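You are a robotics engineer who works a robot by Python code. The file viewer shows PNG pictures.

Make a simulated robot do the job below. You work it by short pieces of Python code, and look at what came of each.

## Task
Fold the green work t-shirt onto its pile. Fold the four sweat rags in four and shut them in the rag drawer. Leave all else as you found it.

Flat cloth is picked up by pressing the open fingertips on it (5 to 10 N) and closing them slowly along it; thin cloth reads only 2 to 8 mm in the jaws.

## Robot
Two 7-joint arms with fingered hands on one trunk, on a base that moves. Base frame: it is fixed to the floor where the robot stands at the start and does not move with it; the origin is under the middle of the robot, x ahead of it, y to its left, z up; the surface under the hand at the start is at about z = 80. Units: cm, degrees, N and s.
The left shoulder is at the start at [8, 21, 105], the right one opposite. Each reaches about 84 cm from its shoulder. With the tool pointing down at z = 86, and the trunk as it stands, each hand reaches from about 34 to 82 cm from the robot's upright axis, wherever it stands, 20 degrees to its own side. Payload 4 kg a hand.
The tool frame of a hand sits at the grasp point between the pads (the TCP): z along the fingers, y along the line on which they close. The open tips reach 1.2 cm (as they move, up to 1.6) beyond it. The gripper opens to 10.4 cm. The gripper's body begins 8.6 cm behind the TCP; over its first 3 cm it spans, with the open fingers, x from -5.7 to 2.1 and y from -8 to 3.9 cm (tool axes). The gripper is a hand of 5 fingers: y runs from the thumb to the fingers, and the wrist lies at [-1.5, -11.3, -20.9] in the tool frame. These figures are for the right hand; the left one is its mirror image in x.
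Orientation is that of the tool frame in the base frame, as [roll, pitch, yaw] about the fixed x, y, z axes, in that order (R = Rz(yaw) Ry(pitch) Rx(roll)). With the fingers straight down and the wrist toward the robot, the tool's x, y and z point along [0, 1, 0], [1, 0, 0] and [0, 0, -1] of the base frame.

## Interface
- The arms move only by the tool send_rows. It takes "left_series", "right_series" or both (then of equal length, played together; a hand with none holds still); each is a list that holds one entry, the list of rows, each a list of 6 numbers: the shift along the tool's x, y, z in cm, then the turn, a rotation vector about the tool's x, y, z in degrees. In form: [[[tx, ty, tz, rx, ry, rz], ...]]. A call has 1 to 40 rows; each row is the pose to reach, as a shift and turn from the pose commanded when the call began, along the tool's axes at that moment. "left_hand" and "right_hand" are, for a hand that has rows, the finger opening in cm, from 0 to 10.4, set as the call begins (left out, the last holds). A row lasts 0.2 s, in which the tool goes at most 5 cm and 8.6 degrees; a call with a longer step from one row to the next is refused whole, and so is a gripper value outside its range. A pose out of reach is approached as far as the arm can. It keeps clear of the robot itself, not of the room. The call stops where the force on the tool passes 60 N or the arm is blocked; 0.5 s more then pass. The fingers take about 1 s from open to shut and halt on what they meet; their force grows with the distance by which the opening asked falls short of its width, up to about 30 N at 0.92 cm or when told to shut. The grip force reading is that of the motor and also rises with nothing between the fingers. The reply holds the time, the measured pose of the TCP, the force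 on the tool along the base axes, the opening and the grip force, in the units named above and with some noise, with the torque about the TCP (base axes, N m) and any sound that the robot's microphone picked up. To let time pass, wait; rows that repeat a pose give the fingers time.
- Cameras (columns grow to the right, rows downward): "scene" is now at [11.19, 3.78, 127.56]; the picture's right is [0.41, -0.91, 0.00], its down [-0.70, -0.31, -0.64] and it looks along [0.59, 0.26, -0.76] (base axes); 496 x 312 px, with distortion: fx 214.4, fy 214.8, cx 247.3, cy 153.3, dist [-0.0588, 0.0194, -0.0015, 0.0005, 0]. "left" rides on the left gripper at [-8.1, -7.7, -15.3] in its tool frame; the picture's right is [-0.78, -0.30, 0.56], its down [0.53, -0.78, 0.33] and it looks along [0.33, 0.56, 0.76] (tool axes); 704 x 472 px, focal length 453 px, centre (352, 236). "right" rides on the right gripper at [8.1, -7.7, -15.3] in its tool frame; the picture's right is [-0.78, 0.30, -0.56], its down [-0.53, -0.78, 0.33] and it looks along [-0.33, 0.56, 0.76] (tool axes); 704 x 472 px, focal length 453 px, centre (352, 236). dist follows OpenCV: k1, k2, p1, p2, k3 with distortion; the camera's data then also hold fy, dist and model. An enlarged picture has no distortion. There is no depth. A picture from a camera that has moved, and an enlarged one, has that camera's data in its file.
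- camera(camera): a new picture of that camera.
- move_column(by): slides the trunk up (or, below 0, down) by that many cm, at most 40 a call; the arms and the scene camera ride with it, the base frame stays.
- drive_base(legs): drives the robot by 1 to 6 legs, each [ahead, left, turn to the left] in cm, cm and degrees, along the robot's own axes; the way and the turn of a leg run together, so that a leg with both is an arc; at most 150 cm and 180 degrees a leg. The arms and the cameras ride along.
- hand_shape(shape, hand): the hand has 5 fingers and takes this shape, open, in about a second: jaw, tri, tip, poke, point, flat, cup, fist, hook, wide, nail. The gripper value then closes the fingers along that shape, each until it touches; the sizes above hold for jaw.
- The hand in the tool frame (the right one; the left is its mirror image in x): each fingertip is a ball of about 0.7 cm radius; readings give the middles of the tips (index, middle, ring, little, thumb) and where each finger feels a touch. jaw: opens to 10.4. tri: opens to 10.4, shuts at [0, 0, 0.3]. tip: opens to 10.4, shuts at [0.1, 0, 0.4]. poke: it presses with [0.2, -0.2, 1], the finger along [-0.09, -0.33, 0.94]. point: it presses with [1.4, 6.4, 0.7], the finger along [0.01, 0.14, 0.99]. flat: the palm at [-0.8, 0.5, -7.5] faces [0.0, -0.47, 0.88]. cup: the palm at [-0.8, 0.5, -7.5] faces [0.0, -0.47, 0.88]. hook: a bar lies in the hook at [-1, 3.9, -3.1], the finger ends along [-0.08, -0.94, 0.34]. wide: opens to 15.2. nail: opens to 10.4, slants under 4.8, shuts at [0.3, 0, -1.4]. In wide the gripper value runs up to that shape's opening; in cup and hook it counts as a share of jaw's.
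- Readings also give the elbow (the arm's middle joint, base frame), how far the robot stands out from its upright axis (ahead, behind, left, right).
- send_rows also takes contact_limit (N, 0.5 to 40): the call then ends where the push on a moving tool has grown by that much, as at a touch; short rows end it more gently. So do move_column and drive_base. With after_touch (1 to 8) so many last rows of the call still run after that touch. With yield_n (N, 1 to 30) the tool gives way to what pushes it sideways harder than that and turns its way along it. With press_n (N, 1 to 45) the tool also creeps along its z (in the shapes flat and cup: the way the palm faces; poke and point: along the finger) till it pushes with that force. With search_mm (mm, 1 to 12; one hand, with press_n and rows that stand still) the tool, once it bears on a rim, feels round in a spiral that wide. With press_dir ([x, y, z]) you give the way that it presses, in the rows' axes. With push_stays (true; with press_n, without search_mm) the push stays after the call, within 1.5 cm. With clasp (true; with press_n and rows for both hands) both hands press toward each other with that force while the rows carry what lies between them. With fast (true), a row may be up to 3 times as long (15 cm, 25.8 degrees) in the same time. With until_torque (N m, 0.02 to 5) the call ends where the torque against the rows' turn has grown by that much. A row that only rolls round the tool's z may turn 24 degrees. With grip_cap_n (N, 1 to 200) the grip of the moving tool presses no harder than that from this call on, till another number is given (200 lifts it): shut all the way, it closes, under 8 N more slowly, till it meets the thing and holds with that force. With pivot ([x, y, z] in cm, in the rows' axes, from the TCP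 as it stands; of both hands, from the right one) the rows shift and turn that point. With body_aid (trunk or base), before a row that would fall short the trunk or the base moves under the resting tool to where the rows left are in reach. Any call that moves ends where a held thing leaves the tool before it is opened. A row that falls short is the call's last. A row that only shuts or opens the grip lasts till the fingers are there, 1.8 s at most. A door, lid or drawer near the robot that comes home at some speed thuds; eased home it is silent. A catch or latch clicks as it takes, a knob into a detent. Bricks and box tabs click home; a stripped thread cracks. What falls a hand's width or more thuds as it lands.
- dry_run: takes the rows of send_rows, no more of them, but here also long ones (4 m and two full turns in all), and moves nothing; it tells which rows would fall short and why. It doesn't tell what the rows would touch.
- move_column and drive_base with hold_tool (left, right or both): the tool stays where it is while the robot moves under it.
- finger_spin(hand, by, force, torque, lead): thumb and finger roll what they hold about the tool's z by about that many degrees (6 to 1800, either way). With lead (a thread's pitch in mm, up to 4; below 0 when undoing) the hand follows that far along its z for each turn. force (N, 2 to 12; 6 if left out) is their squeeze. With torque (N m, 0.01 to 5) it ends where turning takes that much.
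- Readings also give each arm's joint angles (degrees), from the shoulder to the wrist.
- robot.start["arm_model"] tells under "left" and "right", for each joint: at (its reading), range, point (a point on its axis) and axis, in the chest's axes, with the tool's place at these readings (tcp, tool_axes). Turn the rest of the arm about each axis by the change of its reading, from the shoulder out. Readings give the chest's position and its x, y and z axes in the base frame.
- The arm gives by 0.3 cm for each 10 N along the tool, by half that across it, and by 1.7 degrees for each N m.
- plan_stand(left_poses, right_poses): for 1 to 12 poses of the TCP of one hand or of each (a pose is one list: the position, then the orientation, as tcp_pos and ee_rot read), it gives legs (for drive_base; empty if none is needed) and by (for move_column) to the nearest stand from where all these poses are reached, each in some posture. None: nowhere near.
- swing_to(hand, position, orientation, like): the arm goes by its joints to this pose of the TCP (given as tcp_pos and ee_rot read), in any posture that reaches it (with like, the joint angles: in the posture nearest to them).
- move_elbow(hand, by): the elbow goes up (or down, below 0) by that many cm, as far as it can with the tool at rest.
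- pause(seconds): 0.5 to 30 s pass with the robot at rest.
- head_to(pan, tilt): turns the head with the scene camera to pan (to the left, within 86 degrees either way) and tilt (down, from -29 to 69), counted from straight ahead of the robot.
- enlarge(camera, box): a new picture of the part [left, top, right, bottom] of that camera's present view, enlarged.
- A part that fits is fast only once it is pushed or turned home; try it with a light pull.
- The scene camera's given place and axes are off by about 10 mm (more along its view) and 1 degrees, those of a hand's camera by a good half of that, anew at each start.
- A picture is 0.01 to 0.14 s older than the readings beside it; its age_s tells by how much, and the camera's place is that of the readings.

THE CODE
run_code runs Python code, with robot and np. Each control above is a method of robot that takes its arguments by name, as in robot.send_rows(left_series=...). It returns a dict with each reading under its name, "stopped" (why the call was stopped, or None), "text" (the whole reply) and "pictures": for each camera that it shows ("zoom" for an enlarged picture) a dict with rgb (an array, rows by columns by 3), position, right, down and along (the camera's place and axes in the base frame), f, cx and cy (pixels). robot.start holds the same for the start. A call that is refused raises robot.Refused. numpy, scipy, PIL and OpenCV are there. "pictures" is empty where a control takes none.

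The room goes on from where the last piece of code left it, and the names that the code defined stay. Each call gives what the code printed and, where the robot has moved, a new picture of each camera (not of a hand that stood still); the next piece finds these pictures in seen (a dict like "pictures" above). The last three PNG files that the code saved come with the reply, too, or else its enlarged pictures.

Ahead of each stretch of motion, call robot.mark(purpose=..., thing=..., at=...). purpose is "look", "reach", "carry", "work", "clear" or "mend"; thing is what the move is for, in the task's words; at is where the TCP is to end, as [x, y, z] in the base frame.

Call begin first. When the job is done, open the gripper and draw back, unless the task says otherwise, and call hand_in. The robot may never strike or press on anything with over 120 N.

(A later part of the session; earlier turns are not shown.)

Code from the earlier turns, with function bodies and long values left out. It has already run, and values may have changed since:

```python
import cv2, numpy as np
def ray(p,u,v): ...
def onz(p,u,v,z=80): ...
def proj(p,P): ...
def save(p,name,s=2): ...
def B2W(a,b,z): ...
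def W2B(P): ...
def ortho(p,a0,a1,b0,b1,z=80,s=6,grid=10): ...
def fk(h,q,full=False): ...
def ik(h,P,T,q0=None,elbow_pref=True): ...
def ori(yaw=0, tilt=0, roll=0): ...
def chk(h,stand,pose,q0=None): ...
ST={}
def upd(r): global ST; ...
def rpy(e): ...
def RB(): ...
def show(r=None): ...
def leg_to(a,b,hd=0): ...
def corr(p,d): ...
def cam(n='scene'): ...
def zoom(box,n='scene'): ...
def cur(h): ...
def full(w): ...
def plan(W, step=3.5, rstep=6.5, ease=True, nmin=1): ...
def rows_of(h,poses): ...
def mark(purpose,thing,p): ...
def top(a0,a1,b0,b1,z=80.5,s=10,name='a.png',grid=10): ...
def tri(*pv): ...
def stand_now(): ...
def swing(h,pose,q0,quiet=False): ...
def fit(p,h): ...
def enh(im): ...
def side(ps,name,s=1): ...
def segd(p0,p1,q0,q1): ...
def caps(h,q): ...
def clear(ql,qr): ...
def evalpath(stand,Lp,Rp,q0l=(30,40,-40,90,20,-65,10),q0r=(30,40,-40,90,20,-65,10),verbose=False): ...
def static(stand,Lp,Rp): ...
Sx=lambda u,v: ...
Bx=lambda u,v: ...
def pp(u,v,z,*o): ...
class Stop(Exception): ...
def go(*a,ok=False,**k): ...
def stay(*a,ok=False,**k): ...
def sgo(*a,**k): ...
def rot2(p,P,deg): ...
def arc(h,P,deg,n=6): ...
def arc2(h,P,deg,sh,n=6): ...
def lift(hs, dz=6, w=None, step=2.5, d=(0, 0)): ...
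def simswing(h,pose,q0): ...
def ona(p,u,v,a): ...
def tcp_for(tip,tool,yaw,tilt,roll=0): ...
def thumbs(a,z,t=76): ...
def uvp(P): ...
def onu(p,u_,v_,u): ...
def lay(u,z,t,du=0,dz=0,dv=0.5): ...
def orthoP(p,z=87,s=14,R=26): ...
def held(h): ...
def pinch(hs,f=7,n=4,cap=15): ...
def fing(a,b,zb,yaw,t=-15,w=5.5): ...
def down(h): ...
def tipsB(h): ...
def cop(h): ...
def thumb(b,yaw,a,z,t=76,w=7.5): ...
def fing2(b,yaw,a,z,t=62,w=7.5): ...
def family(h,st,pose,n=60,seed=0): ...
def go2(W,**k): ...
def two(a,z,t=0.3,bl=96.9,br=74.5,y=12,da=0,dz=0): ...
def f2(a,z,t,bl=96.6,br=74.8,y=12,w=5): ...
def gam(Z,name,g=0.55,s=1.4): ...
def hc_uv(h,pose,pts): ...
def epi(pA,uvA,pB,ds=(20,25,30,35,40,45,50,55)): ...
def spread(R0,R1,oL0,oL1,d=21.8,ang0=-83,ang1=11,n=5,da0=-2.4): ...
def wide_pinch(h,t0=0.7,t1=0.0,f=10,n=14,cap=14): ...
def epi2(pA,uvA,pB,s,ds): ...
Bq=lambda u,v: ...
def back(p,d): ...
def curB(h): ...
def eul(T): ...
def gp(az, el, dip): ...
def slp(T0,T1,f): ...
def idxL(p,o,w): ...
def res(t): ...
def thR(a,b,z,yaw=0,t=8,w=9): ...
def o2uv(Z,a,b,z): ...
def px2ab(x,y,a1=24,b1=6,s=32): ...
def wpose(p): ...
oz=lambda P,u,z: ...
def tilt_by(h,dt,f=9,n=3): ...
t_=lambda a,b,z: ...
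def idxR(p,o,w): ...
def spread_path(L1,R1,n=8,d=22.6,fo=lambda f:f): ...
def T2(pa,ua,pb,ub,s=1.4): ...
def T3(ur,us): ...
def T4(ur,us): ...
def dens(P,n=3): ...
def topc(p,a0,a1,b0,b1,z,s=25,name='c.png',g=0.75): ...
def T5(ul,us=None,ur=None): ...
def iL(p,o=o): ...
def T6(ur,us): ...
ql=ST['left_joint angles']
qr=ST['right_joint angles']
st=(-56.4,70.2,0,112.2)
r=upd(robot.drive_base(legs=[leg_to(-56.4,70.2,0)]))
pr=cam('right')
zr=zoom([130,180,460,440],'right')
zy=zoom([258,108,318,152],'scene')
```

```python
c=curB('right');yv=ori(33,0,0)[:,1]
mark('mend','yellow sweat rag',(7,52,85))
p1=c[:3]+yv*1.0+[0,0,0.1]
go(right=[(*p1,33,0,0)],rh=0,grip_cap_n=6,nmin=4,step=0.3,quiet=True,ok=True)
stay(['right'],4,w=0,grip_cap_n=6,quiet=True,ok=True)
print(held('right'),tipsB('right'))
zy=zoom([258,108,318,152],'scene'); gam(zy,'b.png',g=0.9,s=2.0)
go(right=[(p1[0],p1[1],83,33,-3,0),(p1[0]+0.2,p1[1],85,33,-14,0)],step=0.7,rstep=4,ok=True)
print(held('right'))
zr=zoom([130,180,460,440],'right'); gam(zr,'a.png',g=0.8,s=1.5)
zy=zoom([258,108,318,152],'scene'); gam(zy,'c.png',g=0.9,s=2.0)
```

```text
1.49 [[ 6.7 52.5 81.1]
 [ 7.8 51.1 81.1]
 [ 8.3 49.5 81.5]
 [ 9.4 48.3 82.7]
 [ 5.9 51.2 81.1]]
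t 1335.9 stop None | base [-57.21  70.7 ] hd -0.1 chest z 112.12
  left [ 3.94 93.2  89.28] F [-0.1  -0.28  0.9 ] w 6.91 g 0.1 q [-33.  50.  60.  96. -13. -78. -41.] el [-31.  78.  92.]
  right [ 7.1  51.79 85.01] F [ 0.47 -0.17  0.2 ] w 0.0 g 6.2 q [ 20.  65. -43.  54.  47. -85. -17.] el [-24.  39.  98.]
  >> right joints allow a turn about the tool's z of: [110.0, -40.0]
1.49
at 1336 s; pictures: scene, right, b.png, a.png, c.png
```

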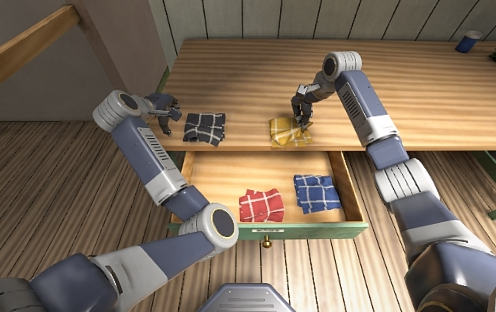

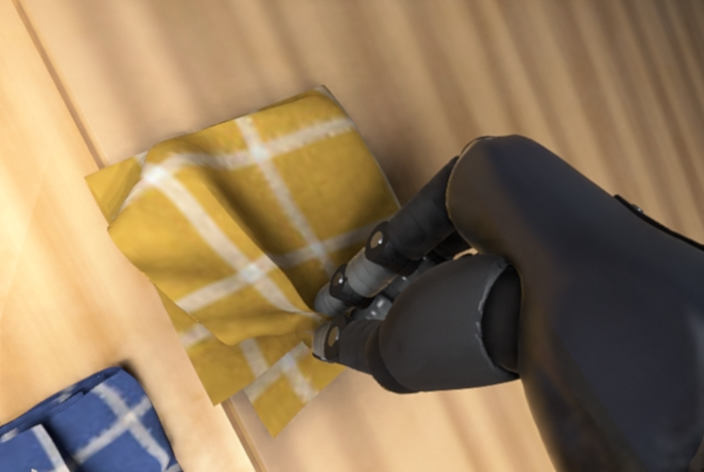

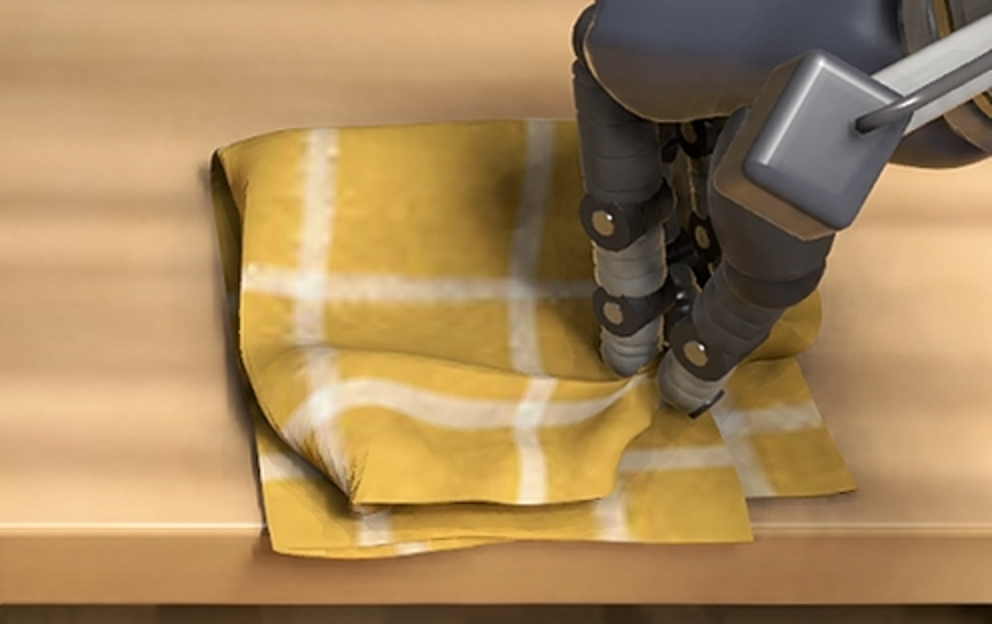

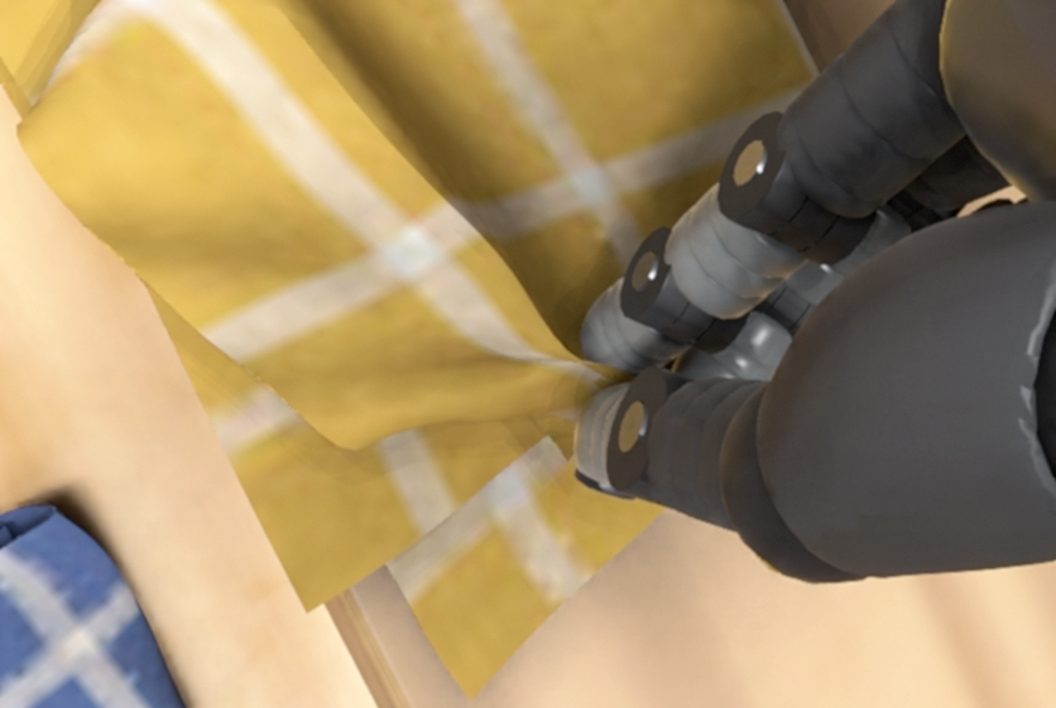

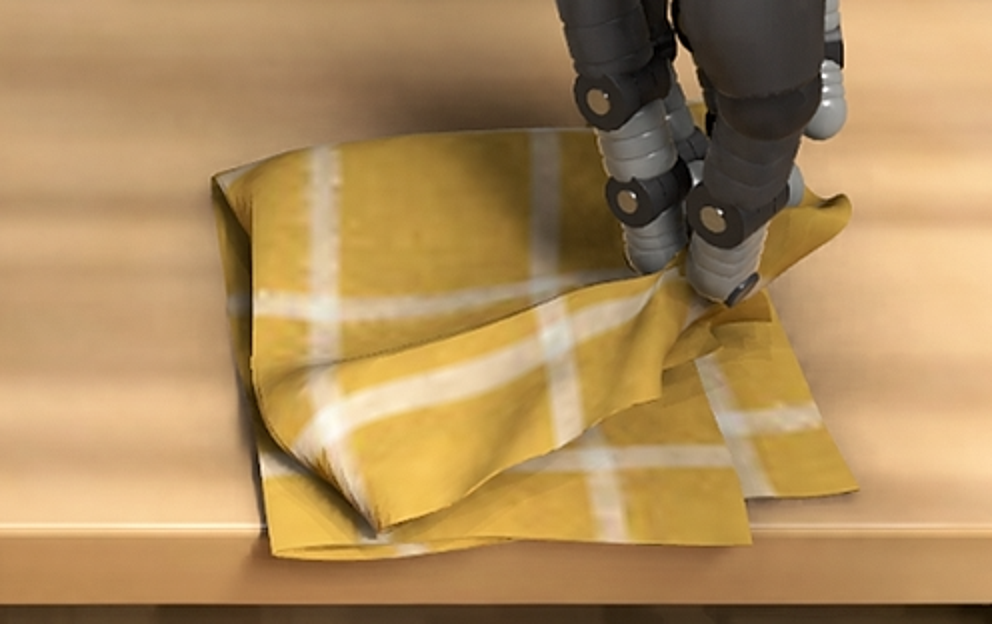

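```python
mark('mend','yellow sweat rag',(6.2,51.2,85.5))
sgo(right=[(6.6,51.4,85.6,33,-25,0),(6.0,51.1,85.5,33,-36,0)],step=0.7,rstep=3.5)
print(held('right'))
zr=zoom([130,180,460,440],'right'); gam(zr,'a.png',g=0.8,s=1.5)
zy=zoom([268,112,318,152],'scene'); gam(zy,'c.png',g=0.9,s=2.2)
```

```text
t 1338.7 stop None | base [-57.21  70.7 ] hd -0.1 chest z 112.11
  left [ 3.93 93.21 89.28] F [-0.38 -0.18  1.  ] w 6.91 g 0.0 q [-33.  50.  60.  96. -13. -78. -41.] el [-31.  78.  92.]
  right [ 6.03 51.31 85.42] F [-0.48 -0.15  0.4 ] w 0.0 g 5.8 q [  6.  79. -47.  24.  46. -94. -22.] el [-20.  45. 105.]
  >> right joints allow a turn about the tool's z of: [80.0, -10.0]
1.49
at 1339 s; pictures: scene, right, a.png, c.png
```

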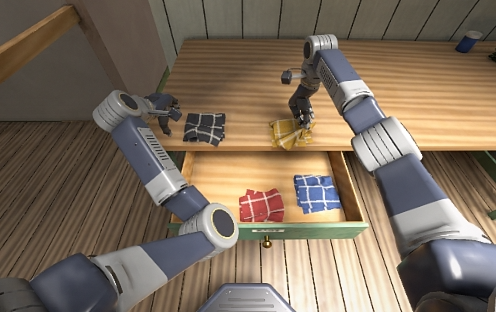

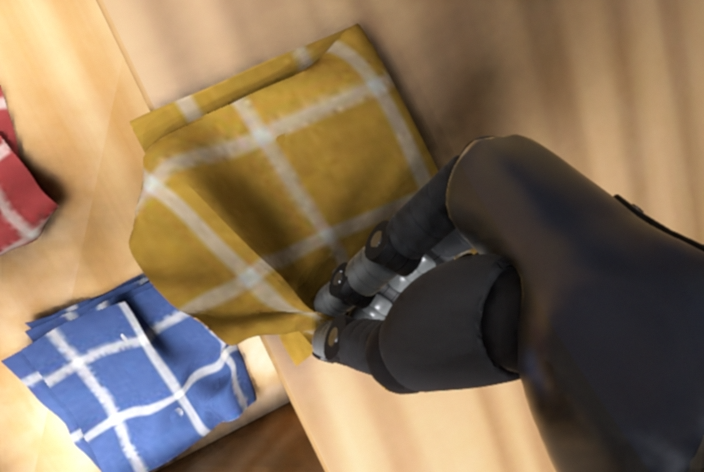

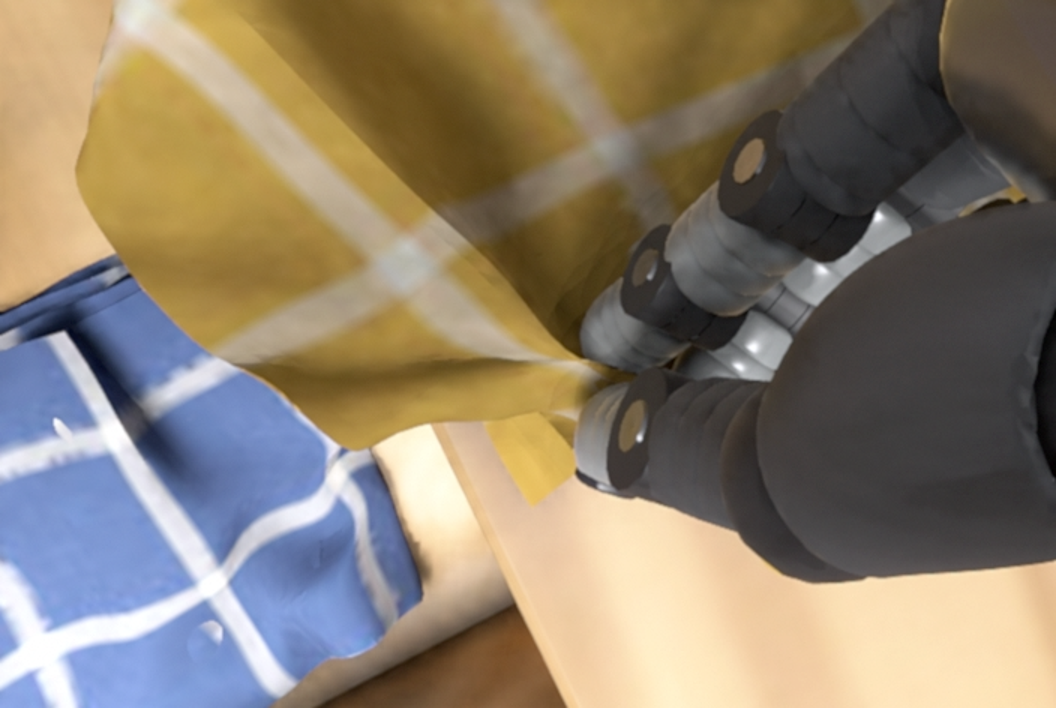

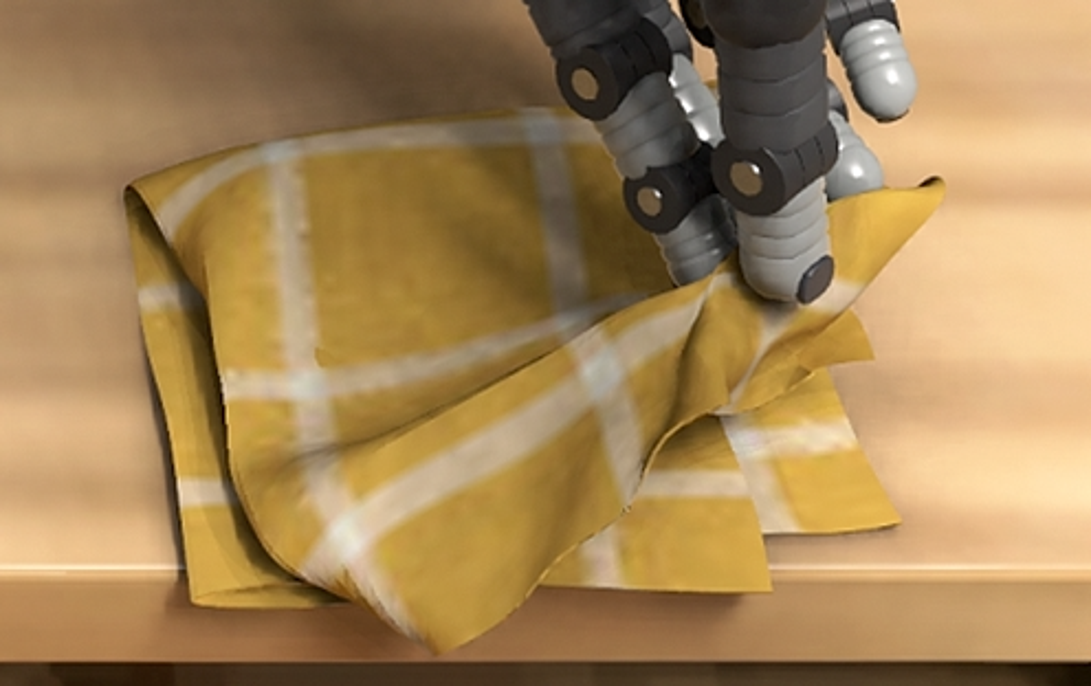

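```python
tb=tipsB('right');print(tb);pin=(tb[0]+tb[1]+2*tb[4])/4
for n,uv in [('L1',(815,372)),('L2',(873,358)),('stripe end',(722,412)),('right end',(942,182)),('kink',(640,482)),('fold end',(438,654)),('X',(605,372))]:
    print(n,[ (np.round(W2B(onz(zy,uv[0]/2.2,uv[1]/2.2,z)),1).tolist(),round(float(np.linalg.norm(W2B(onz(zy,uv[0]/2.2,uv[1]/2.2,z))-pin)),1)) for z in (81,82,83,84,85)])
def T7(ur,us): return np.round(tri((zr,(ur[0]/1.5,ur[1]/1.5)),(zy,(us[0]/2.2,us[1]/2.2))),1)
print(T7((405,265),(605,372)),T7((76,172),(438,654)),T7((355,450),(655,455)),T7((355,450),(722,412)),T7((225,355),(627,500)))
```

```text
[[ 5.7 51.8 84.9]
 [ 6.7 50.5 84.7]
 [ 7.5 49.  85.4]
 [ 9.1 48.1 86.2]
 [ 5.1 50.7 85.7]]
L1 [([6.2, 48.8, 81.0], 4.8), ([5.2, 49.1, 82.0], 3.7), ([4.3, 49.5, 83.0], 3.0), ([3.3, 49.9, 84.0], 2.8), ([2.4, 50.3, 85.0], 3.3)]
L2 [([6.5, 47.5, 81.0], 5.5), ([5.6, 47.9, 82.0], 4.4), ([4.7, 48.3, 83.0], 3.6), ([3.7, 48.8, 84.0], 3.2), ([2.8, 49.2, 85.0], 3.4)]
stripe end [([5.1, 50.8, 81.0], 4.3), ([4.2, 51.2, 82.0], 3.6), ([3.2, 51.5, 83.0], 3.3), ([2.3, 51.9, 84.0], 3.7), ([1.4, 52.2, 85.0], 4.4)]
right end [([11.6, 45.1, 81.0], 9.4), ([10.6, 45.6, 82.0], 8.0), ([9.5, 46.0, 83.0], 6.7), ([8.5, 46.5, 84.0], 5.4), ([7.5, 46.9, 85.0], 4.4)]
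kink [([3.2, 52.7, 81.0], 5.2), ([2.3, 53.0, 82.0], 5.1), ([1.5, 53.4, 83.0], 5.3), ([0.6, 53.7, 84.0], 5.9), ([-0.3, 54.0, 85.0], 6.7)]
fold end [([-1.1, 57.2, 81.0], 10.1), ([-1.9, 57.4, 82.0], 10.5), ([-2.7, 57.7, 83.0], 11.0), ([-3.5, 57.9, 84.0], 11.6), ([-4.3, 58.1, 85.0], 12.3)]
X [([6.2, 53.0, 81.0], 4.8), ([5.2, 53.3, 82.0], 4.0), ([4.3, 53.6, 83.0], 3.8), ([3.4, 53.9, 84.0], 4.0), ([2.4, 54.2, 85.0], 4.6)]
[ 3.1 54.1 84.3  0.1] [-1.1 57.1 81.   0.1] [ 1.2 52.7 84.3  0.7] [ 1.4 52.2 85.1  0. ] [ 0.2 54.  83.9  0. ]
at 1339 s; pictures: none, as the robot has not moved
```

```python
mark('mend','yellow sweat rag',(5.2,51.8,82))
sgo(right=[(5.0,51.0,84,33,-36,0),(4.7,51.1,83.0,33,-33,0),(5.3,51.8,82.0,33,-24,0)],step=0.6,rstep=3)
print(held('right'))
zr=zoom([60,60,460,440],'right'); gam(zr,'a.png',g=0.8,s=1.5)
zy=zoom([263,112,318,155],'scene'); gam(zy,'c.png',g=0.9,s=2.2)
```

```text
t 1341.0 stop None | base [-57.21  70.7 ] hd -0.1 chest z 112.15
  left [ 3.93 93.19 89.3 ] F [0.48 0.15 0.1 ] w 6.91 g 0.1 q [-33.  50.  60.  96. -13. -78. -41.] el [-31.  78.  92.]
  right [ 5.02 51.77 82.05] F [-0.44 -0.06  0.9 ] w 0.0 g 6.1 q [ 17.  66. -47.  48.  46. -88. -16.] el [-24.  40.  99.]
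  >> right joints allow a turn about the tool's z of: [100.0, -30.0]
1.56
at 1341 s; pictures: scene, right, a.png, c.png
```

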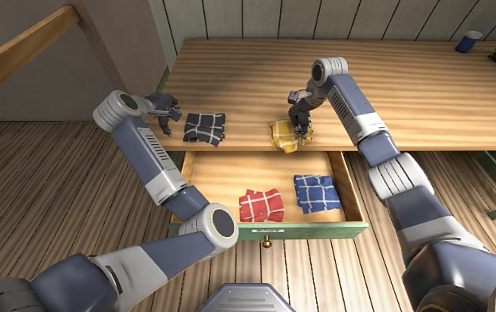

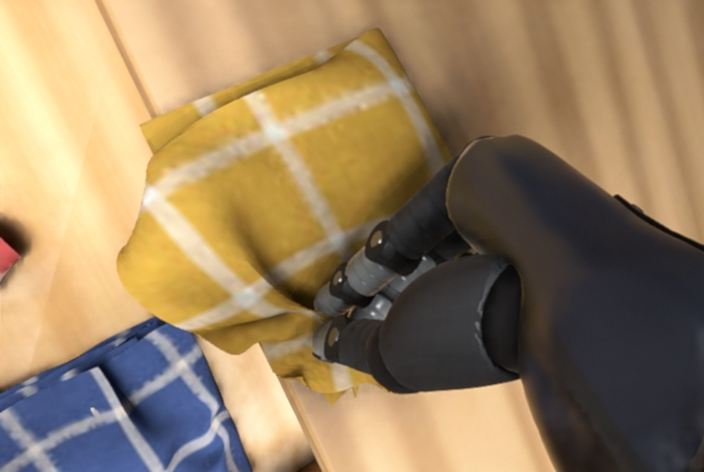

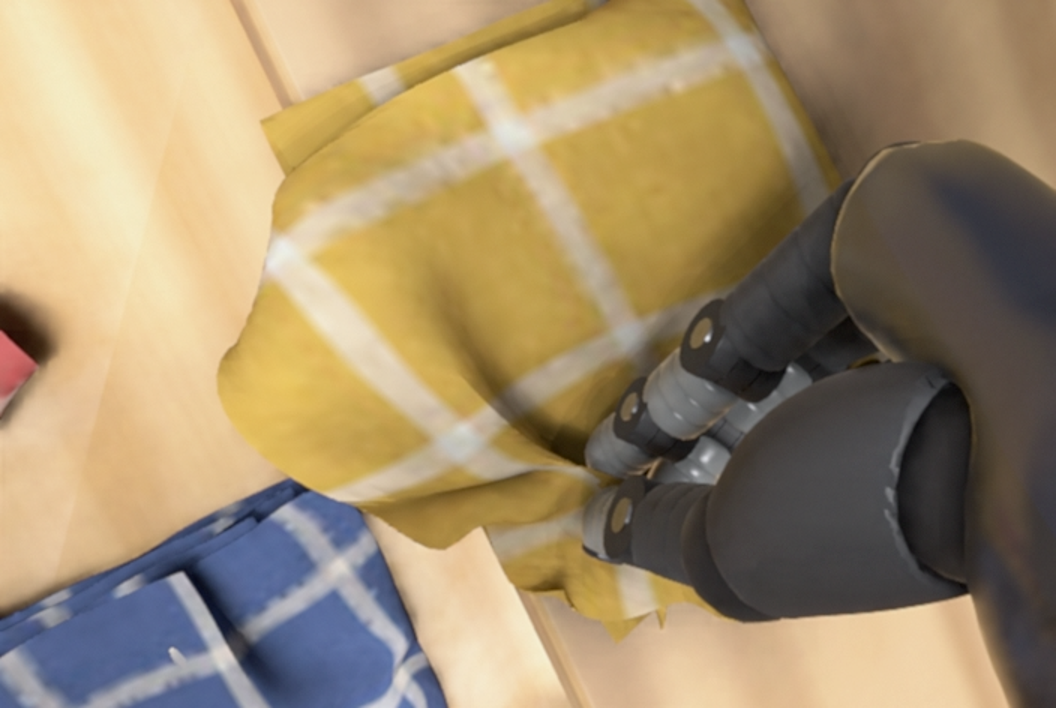

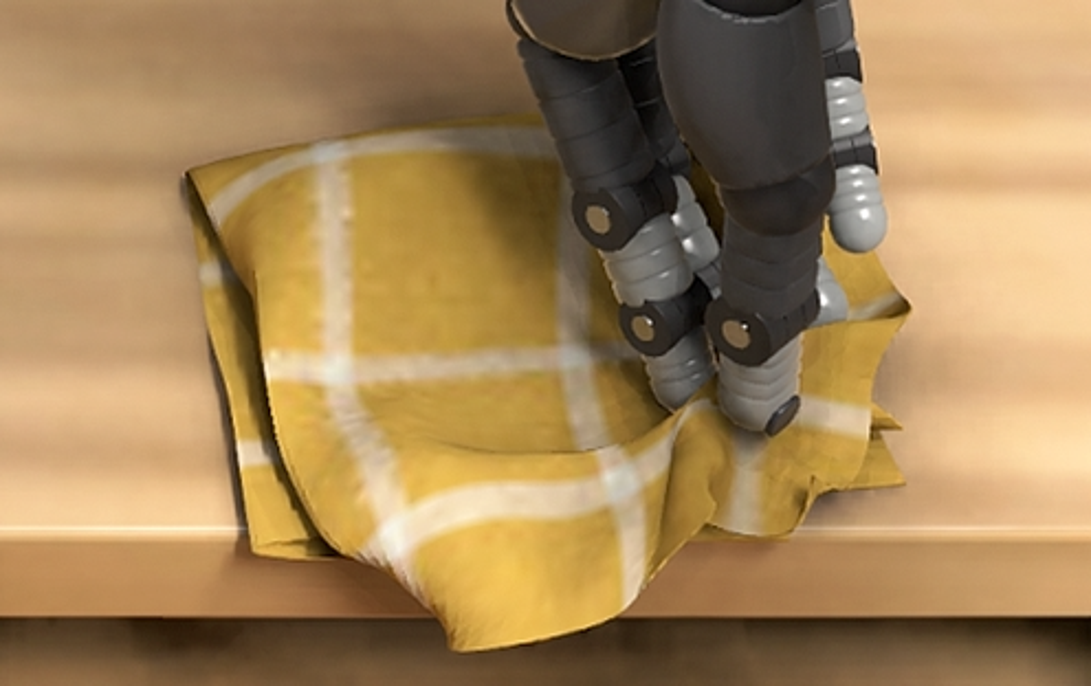

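```python
mark('clear','yellow sweat rag',(7,50,88))
go(right=[(5.9,52.2,82.0,33,-16,0)],step=0.4,rstep=3,quiet=True,ok=True)
go(right=[(5.9,52.2,82.2,33,-12,0)],rh=2.8,nmin=4,quiet=True,ok=True)
go(right=[(6.0,52.2,84,32,-8,0),(6.5,50,88,15,2,0)],step=1.5,rstep=5,quiet=True,ok=True)
pr=cam('right');topc(pr,-5,20,43,66,80.8,name='b.png',g=1.0,s=30)
zy=zoom([263,112,318,155],'scene'); gam(zy,'c.png',g=0.9,s=2.2)
```

```text
at 1345 s; pictures: scene, right, b.png, c.png
```

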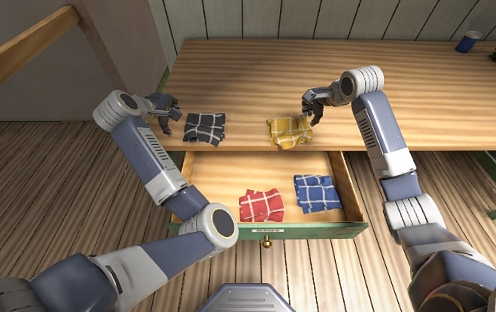

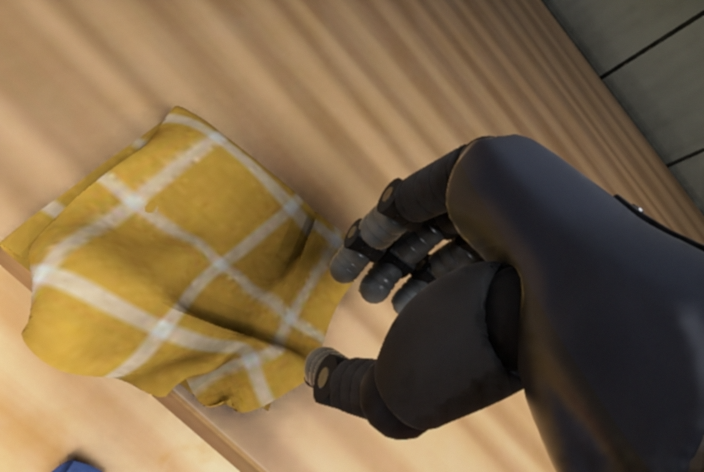

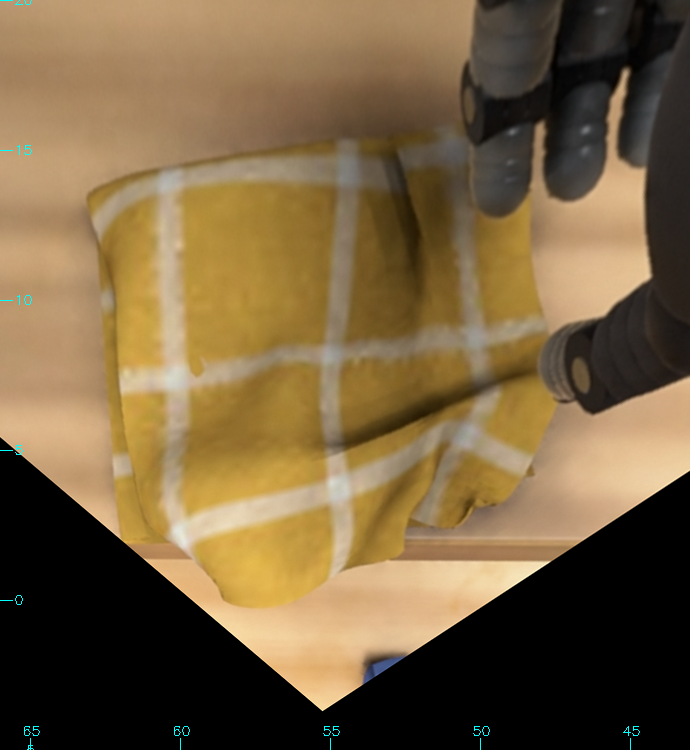

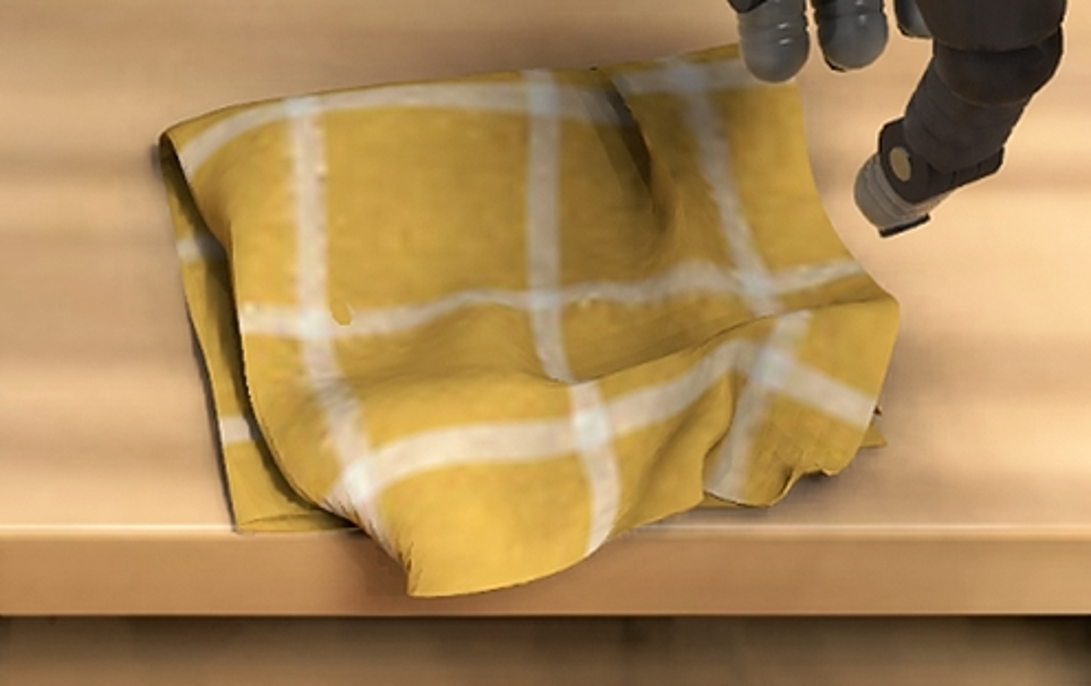

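```python
mark('reach','yellow sweat rag',(8.4,55.7,81.3))
sgo(right=[(7.8,54,86,5,1,0),(8.4,55.7,83.6,0,0.3,0),(8.4,55.7,82.0,0,0.3,0)],rh=6.8,step=1.5,rstep=5,quiet=True)
stay(['right'],8,press_n=9)
print(cop('right'),tipsB('right'))
zr=zoom([60,60,460,472],'right'); gam(zr,'a.png',g=0.8,s=1.3)
```

```text
t 1349.8 stop None | base [-57.21  70.7 ] hd -0.1 chest z 112.26
  left [ 3.74 93.2  89.37] F [-0.64 -0.62  0.4 ] w 6.91 g 0.0 q [-33.  50.  60.  96. -13. -78. -41.] el [-31.  78.  92.]
  right [ 8.52 55.85 81.44] F [-2.13 -0.63  8.7 ] w 6.25 g 2.0 q [ 18.  50. -45.  70.  19. -73.  26.] el [-28.  41.  92.]
  >> left_mean force: [0.04, -0.08, 0.05]
  >> right_mean force: [-0.6, -0.08, 6.58]
  >> right joints allow a turn about the tool's z of: [90.0, -90.0]
(array([-0.1, -3.9]), np.float64(8.7)) [[12.2 56.4 80.7]
 [12.3 54.8 80.7]
 [12.  53.1 81.1]
 [12.  51.5 82.3]
 [ 4.5 55.9 80.9]]
at 1350 s; pictures: scene, right, a.png
```

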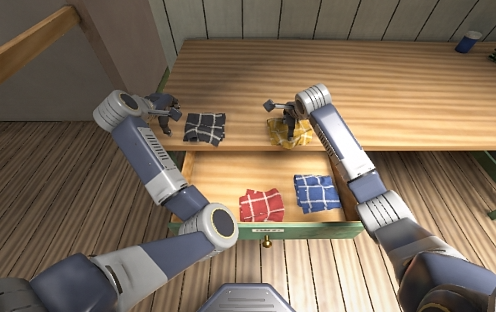

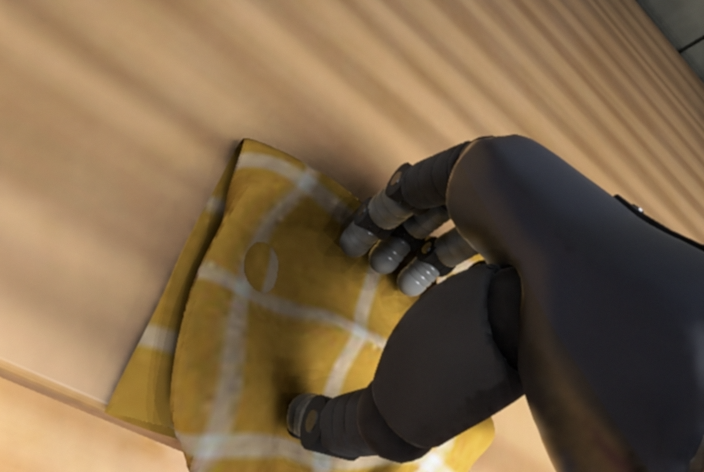

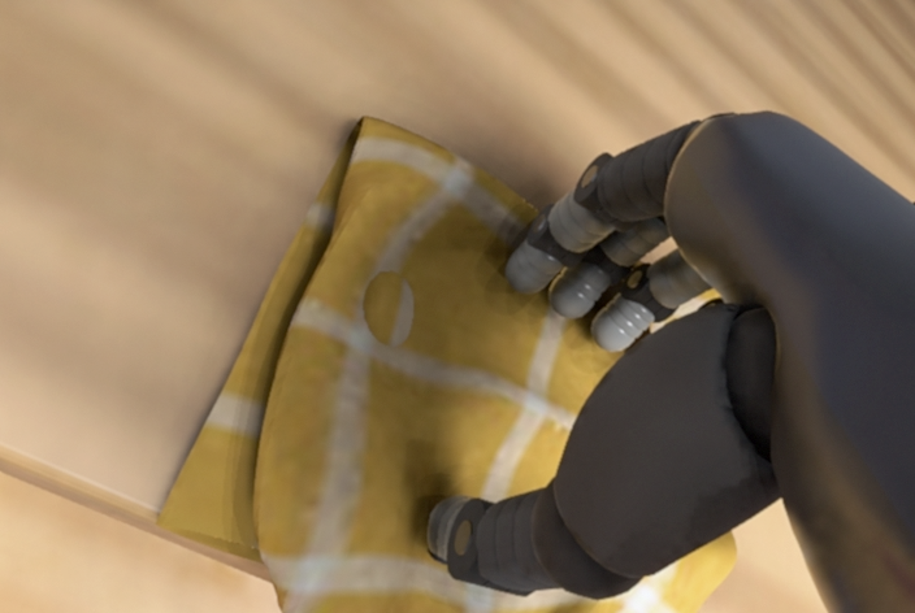

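```python
tilt_by('right',-1.2,f=9,n=4);print(cop('right'),tipsB('right'),ST['right_gripper_width'],curB('right'))
```

```text
(array([-0.6, -0.4]), np.float64(9.4)) [[12.2 56.4 80.7]
 [12.2 54.8 80.7]
 [11.7 53.1 81.1]
 [11.8 51.6 82.3]
 [ 4.4 55.8 80.8]] 6.07 [ 8.52 55.86 81.15 -0.05 -0.4   0.2 ]
at 1351 s; pictures: scene
```

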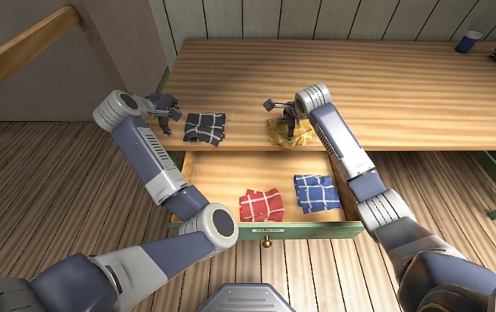

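```python
mark('carry','yellow sweat rag',(8,55.8,88))
wide_pinch('right',t0=0.2,t1=0,f=9,n=12,cap=8.5)
zy=zoom([263,112,318,155],'scene'); gam(zy,'b.png',g=0.9,s=2.0)
c=curB('right')
go(right=[(c[0],c[1],84,0,0,0),(c[0]-0.3,c[1],88.5,0,0,0)],step=1.2,ok=True)
print(held('right'))
zr=zoom([60,160,480,472],'right'); gam(zr,'a.png',g=0.8,s=1.3)
zy=zoom([263,100,323,155],'scene'); gam(zy,'c.png',g=0.9,s=2.0)
```

```text
None gap 2.41 7.6 (array([-0.3,  0.4]), np.float64(11.2))
gap 2.22 8.1
t 1356.9 stop None | base [-57.21  70.7 ] hd -0.1 chest z 112.22
  left [ 3.85 93.11 89.23] F [0.26 0.44 0.5 ] w 6.91 g 0.1 q [-33.  50.  60.  96. -13. -78. -41.] el [-31.  78.  92.]
  right [ 8.23 55.77 88.12] F [-0.28  0.42 -0.5 ] w 1.02 g 8.1 q [ 17.  58. -41.  72.  22. -84.  25.] el [-26.  41.  95.]
  >> right joints allow a turn about the tool's z of: [90.0, -90.0]
1.77
at 1357 s; pictures: scene, right, b.png, a.png, c.png
```

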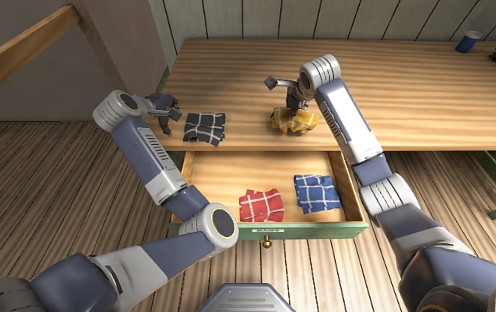

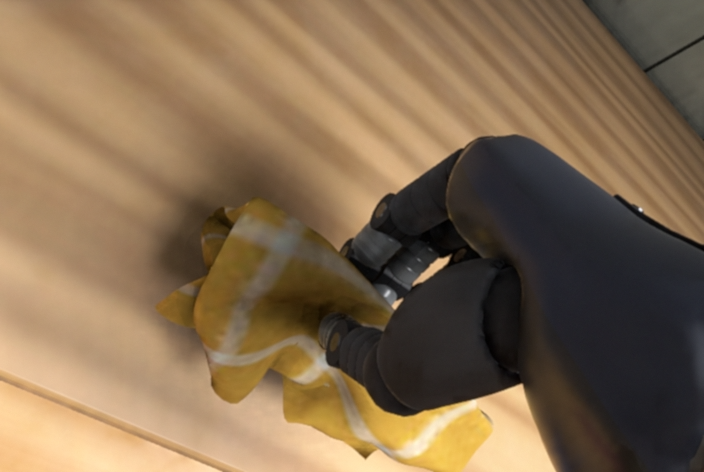

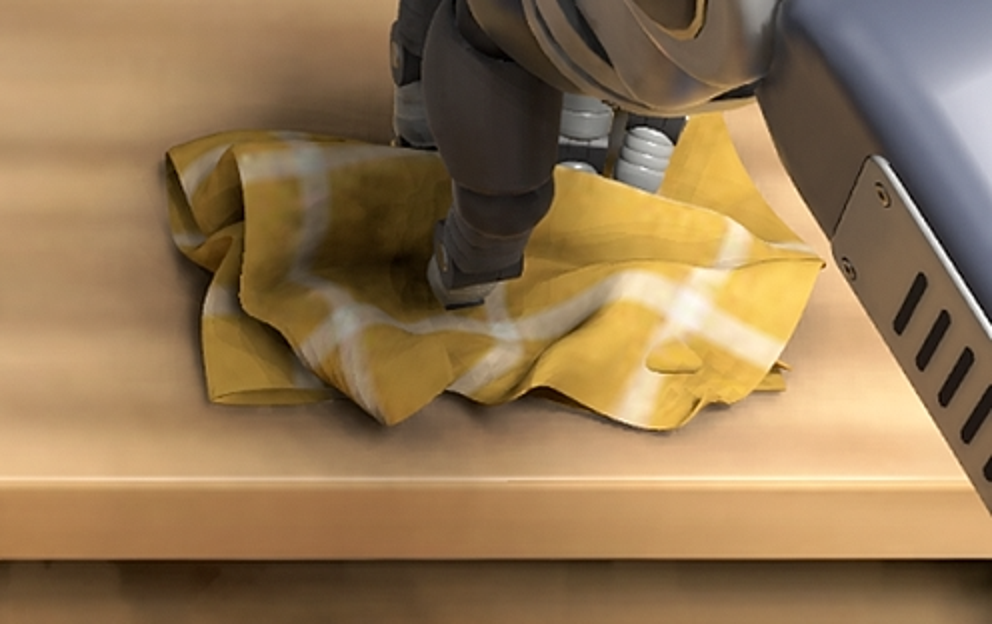

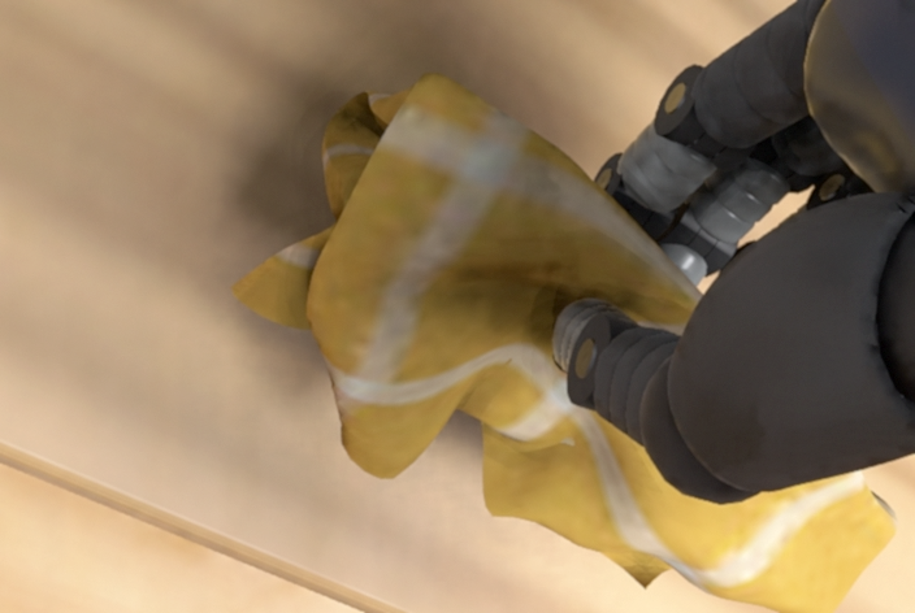

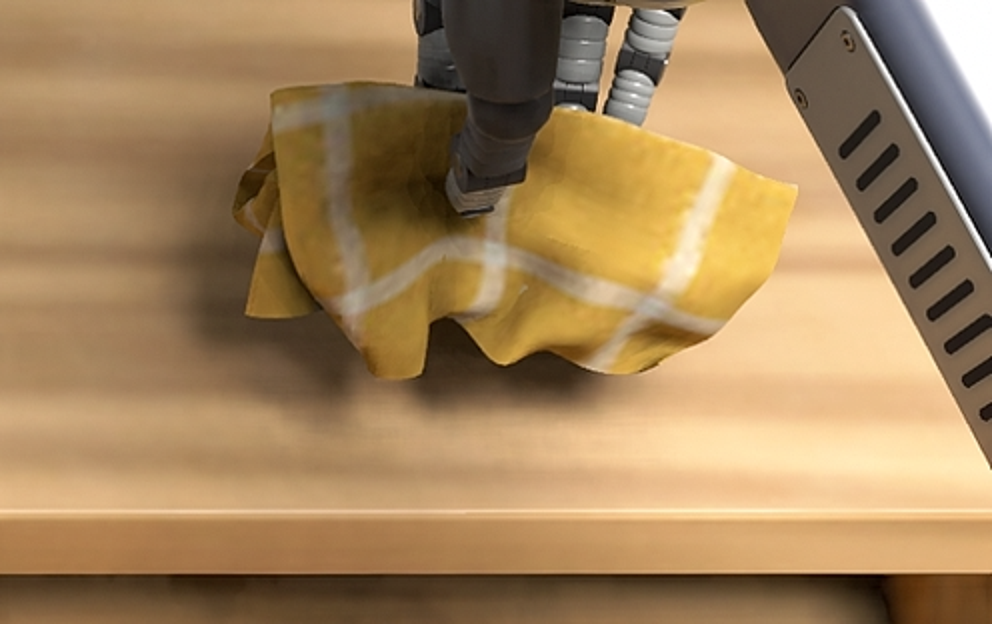

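```python
def T8(ur,us): return np.round(tri((zr,(ur[0]/1.3,ur[1]/1.3)),(zy,(us[0]/2,us[1]/2))),1)
for n,ur,us in [('bot L corner',(233,290),(246,316)),('top L end',(385,477),(395,379)),('mid',(487,510),(505,366)),('near R',(648,587),(640,374)),('far L',(365,93),(268,150)),('far L2',(323,150),(234,210)),('ridge L',(428,74),(272,90)),('X',(712,580),(650,305))]:
    print(n,T8(ur,us))
P=[(0,61,88,0,0,0),(-5.8,66.5,85,0,0,0),(-6.2,68.8,78,0,0,0),(-5.8,68.8,73,0,0,0),(-4.6,68.8,70.3,0,0,0),(-4.6,68.8,67.4,0,0,0)]
L=tuple(curB('left'))
print(evalpath(stand_now(),[L]*len(P),P,ST['left_joint angles'],ST['right_joint angles']))
d=go(right=P,dry=True)
```

```text
bot L corner [ 6.1 62.1 83.9  0.1]
top L end [ 4.2 57.5 83.4  0.2]
mid [ 4.5 54.6 83.4  0.1]
near R [ 4.3 50.4 83.6  0.3]
far L [10.  61.8 87.   0.4]
far L2 [ 9.3 62.2 85.2  0. ]
ridge L [ 9.8 61.6 89.4  0.1]
X [ 4.5 50.6 86.3  0.3]
[ 0.  18.   5.8  5. ]
dry 13 rows: every row is in reach
right fingertips at the last pose, as now bent (base frame): [[8.8, 76.7, 67.0], [9.3, 75.0, 67.0], [9.5, 73.4, 67.2], [10.2, 72.1, 68.5], [7.3, 75.6, 67.2]]
at 1357 s; pictures: scene
```

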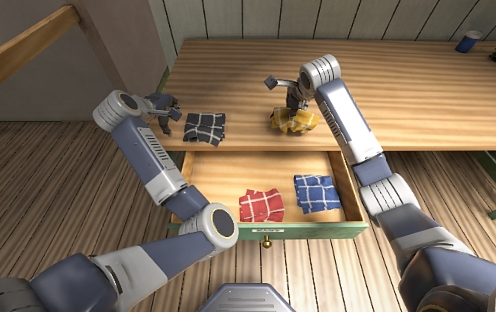

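```python
mark('carry','yellow sweat rag',(-4.6,68.8,69.6))
go(right=[(0,60.5,88,0,0,0),(-6,66,85.5,0,0,0),(-6.6,68.8,78,0,0,0),(-6.2,68.8,73.5,0,0,0)],step=2.0,quiet=True)
go(right=[(-5.6,68.8,71.3,0,0,0),(-4.5,68.8,69.6,0,0,0)],step=0.7,contact_limit=4)
print(held('right'))
zr=zoom([60,120,480,472],'right'); gam(zr,'a.png',g=0.7,s=1.4)
zy=zoom([225,150,300,225],'scene'); gam(zy,'c.png',g=0.8,s=2.0)
```

```text
t 1363.2 stop None | base [-57.21  70.7 ] hd -0.1 chest z 112.01
  left [ 3.86 93.14 89.25] F [ 0.26  0.12 -0.7 ] w 6.91 g 0.1 q [-33.  50.  60.  96. -13. -79. -41.] el [-31.  78.  92.]
  right [-4.42 68.79 69.76] F [0.17 0.47 0.2 ] w 1.02 g 8.3 q [ 12.  30. -60.  81.  -2. -72.  51.] el [-35.  45.  86.]
  >> right joints allow a turn about the tool's z of: [110.0, -140.0]
1.77
at 1363 s; pictures: scene, right, a.png, c.png
```

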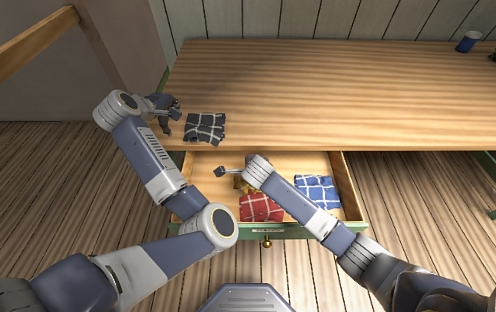

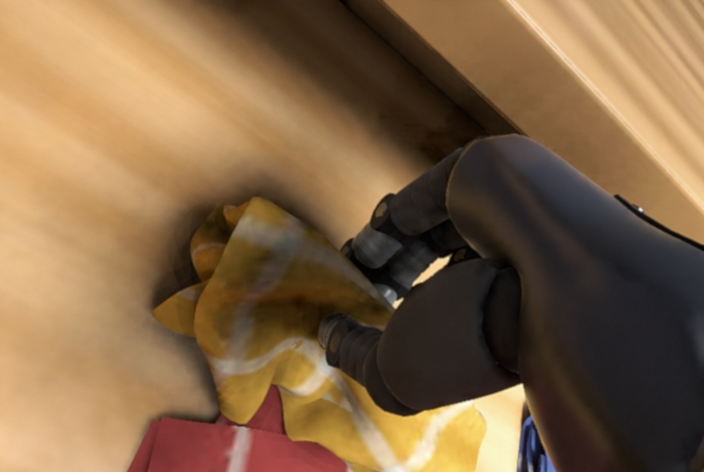

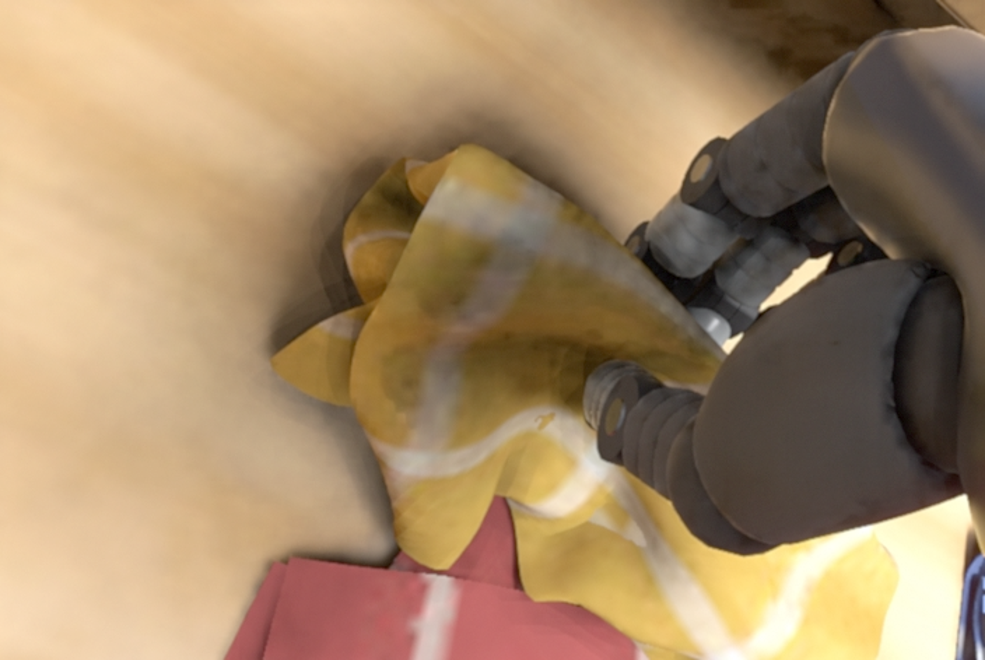

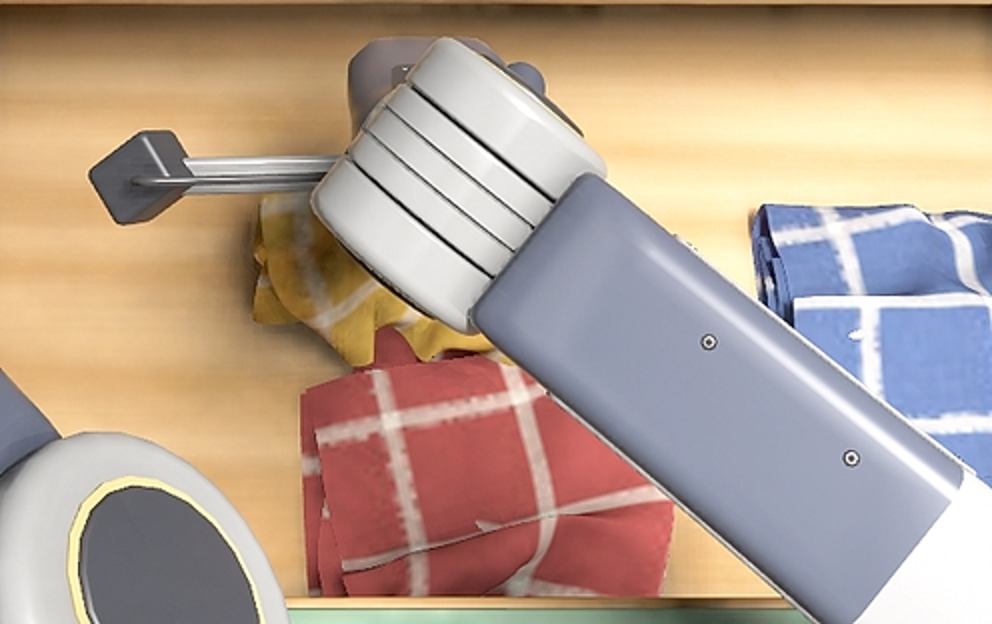

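```python
mark('carry','yellow sweat rag',(-4.6,68.8,66.9))
go(right=[(-4.6,68.8,68.6,0,0,0),(-5.0,68.8,67.5,0,0,0)],step=0.5,contact_limit=5,quiet=True,ok=True)
stay(['right'],6,press_n=6,quiet=True);print(cop('right'),curB('right'))
zr=zoom([60,120,480,472],'right'); gam(zr,'a.png',g=0.7,s=1.4)
def open_press(h,w,dy,f=6,n=4):
    rows=[[0,dy*k/n,0,0,0,0] for k in range(1,n+1)]
    r=upd(robot.send_rows(**{h+'_series':[rows],h+'_hand':w},press_n=f));print(w,r['stopped'],held(h),cop(h),curB(h)[:3])
open_press('right',2.4,0.5);open_press('right',4.4,0.5)
zr=zoom([60,120,480,472],'right'); gam(zr,'b.png',g=0.7,s=1.4)
```

```text
(array([-0.4, -1.3]), np.float64(4.8)) [-4.97 68.85 67.19  0.05  0.3  -0.1 ]
2.4 None 4.37 (array([-1. , -1.3]), np.float64(2.2)) [-4.54 68.87 67.16]
4.4 None 4.66 (array([-0.2, -2.7]), np.float64(5.7)) [-4.21 68.82 66.8 ]
at 1369 s; pictures: scene, right, a.png, b.png
```

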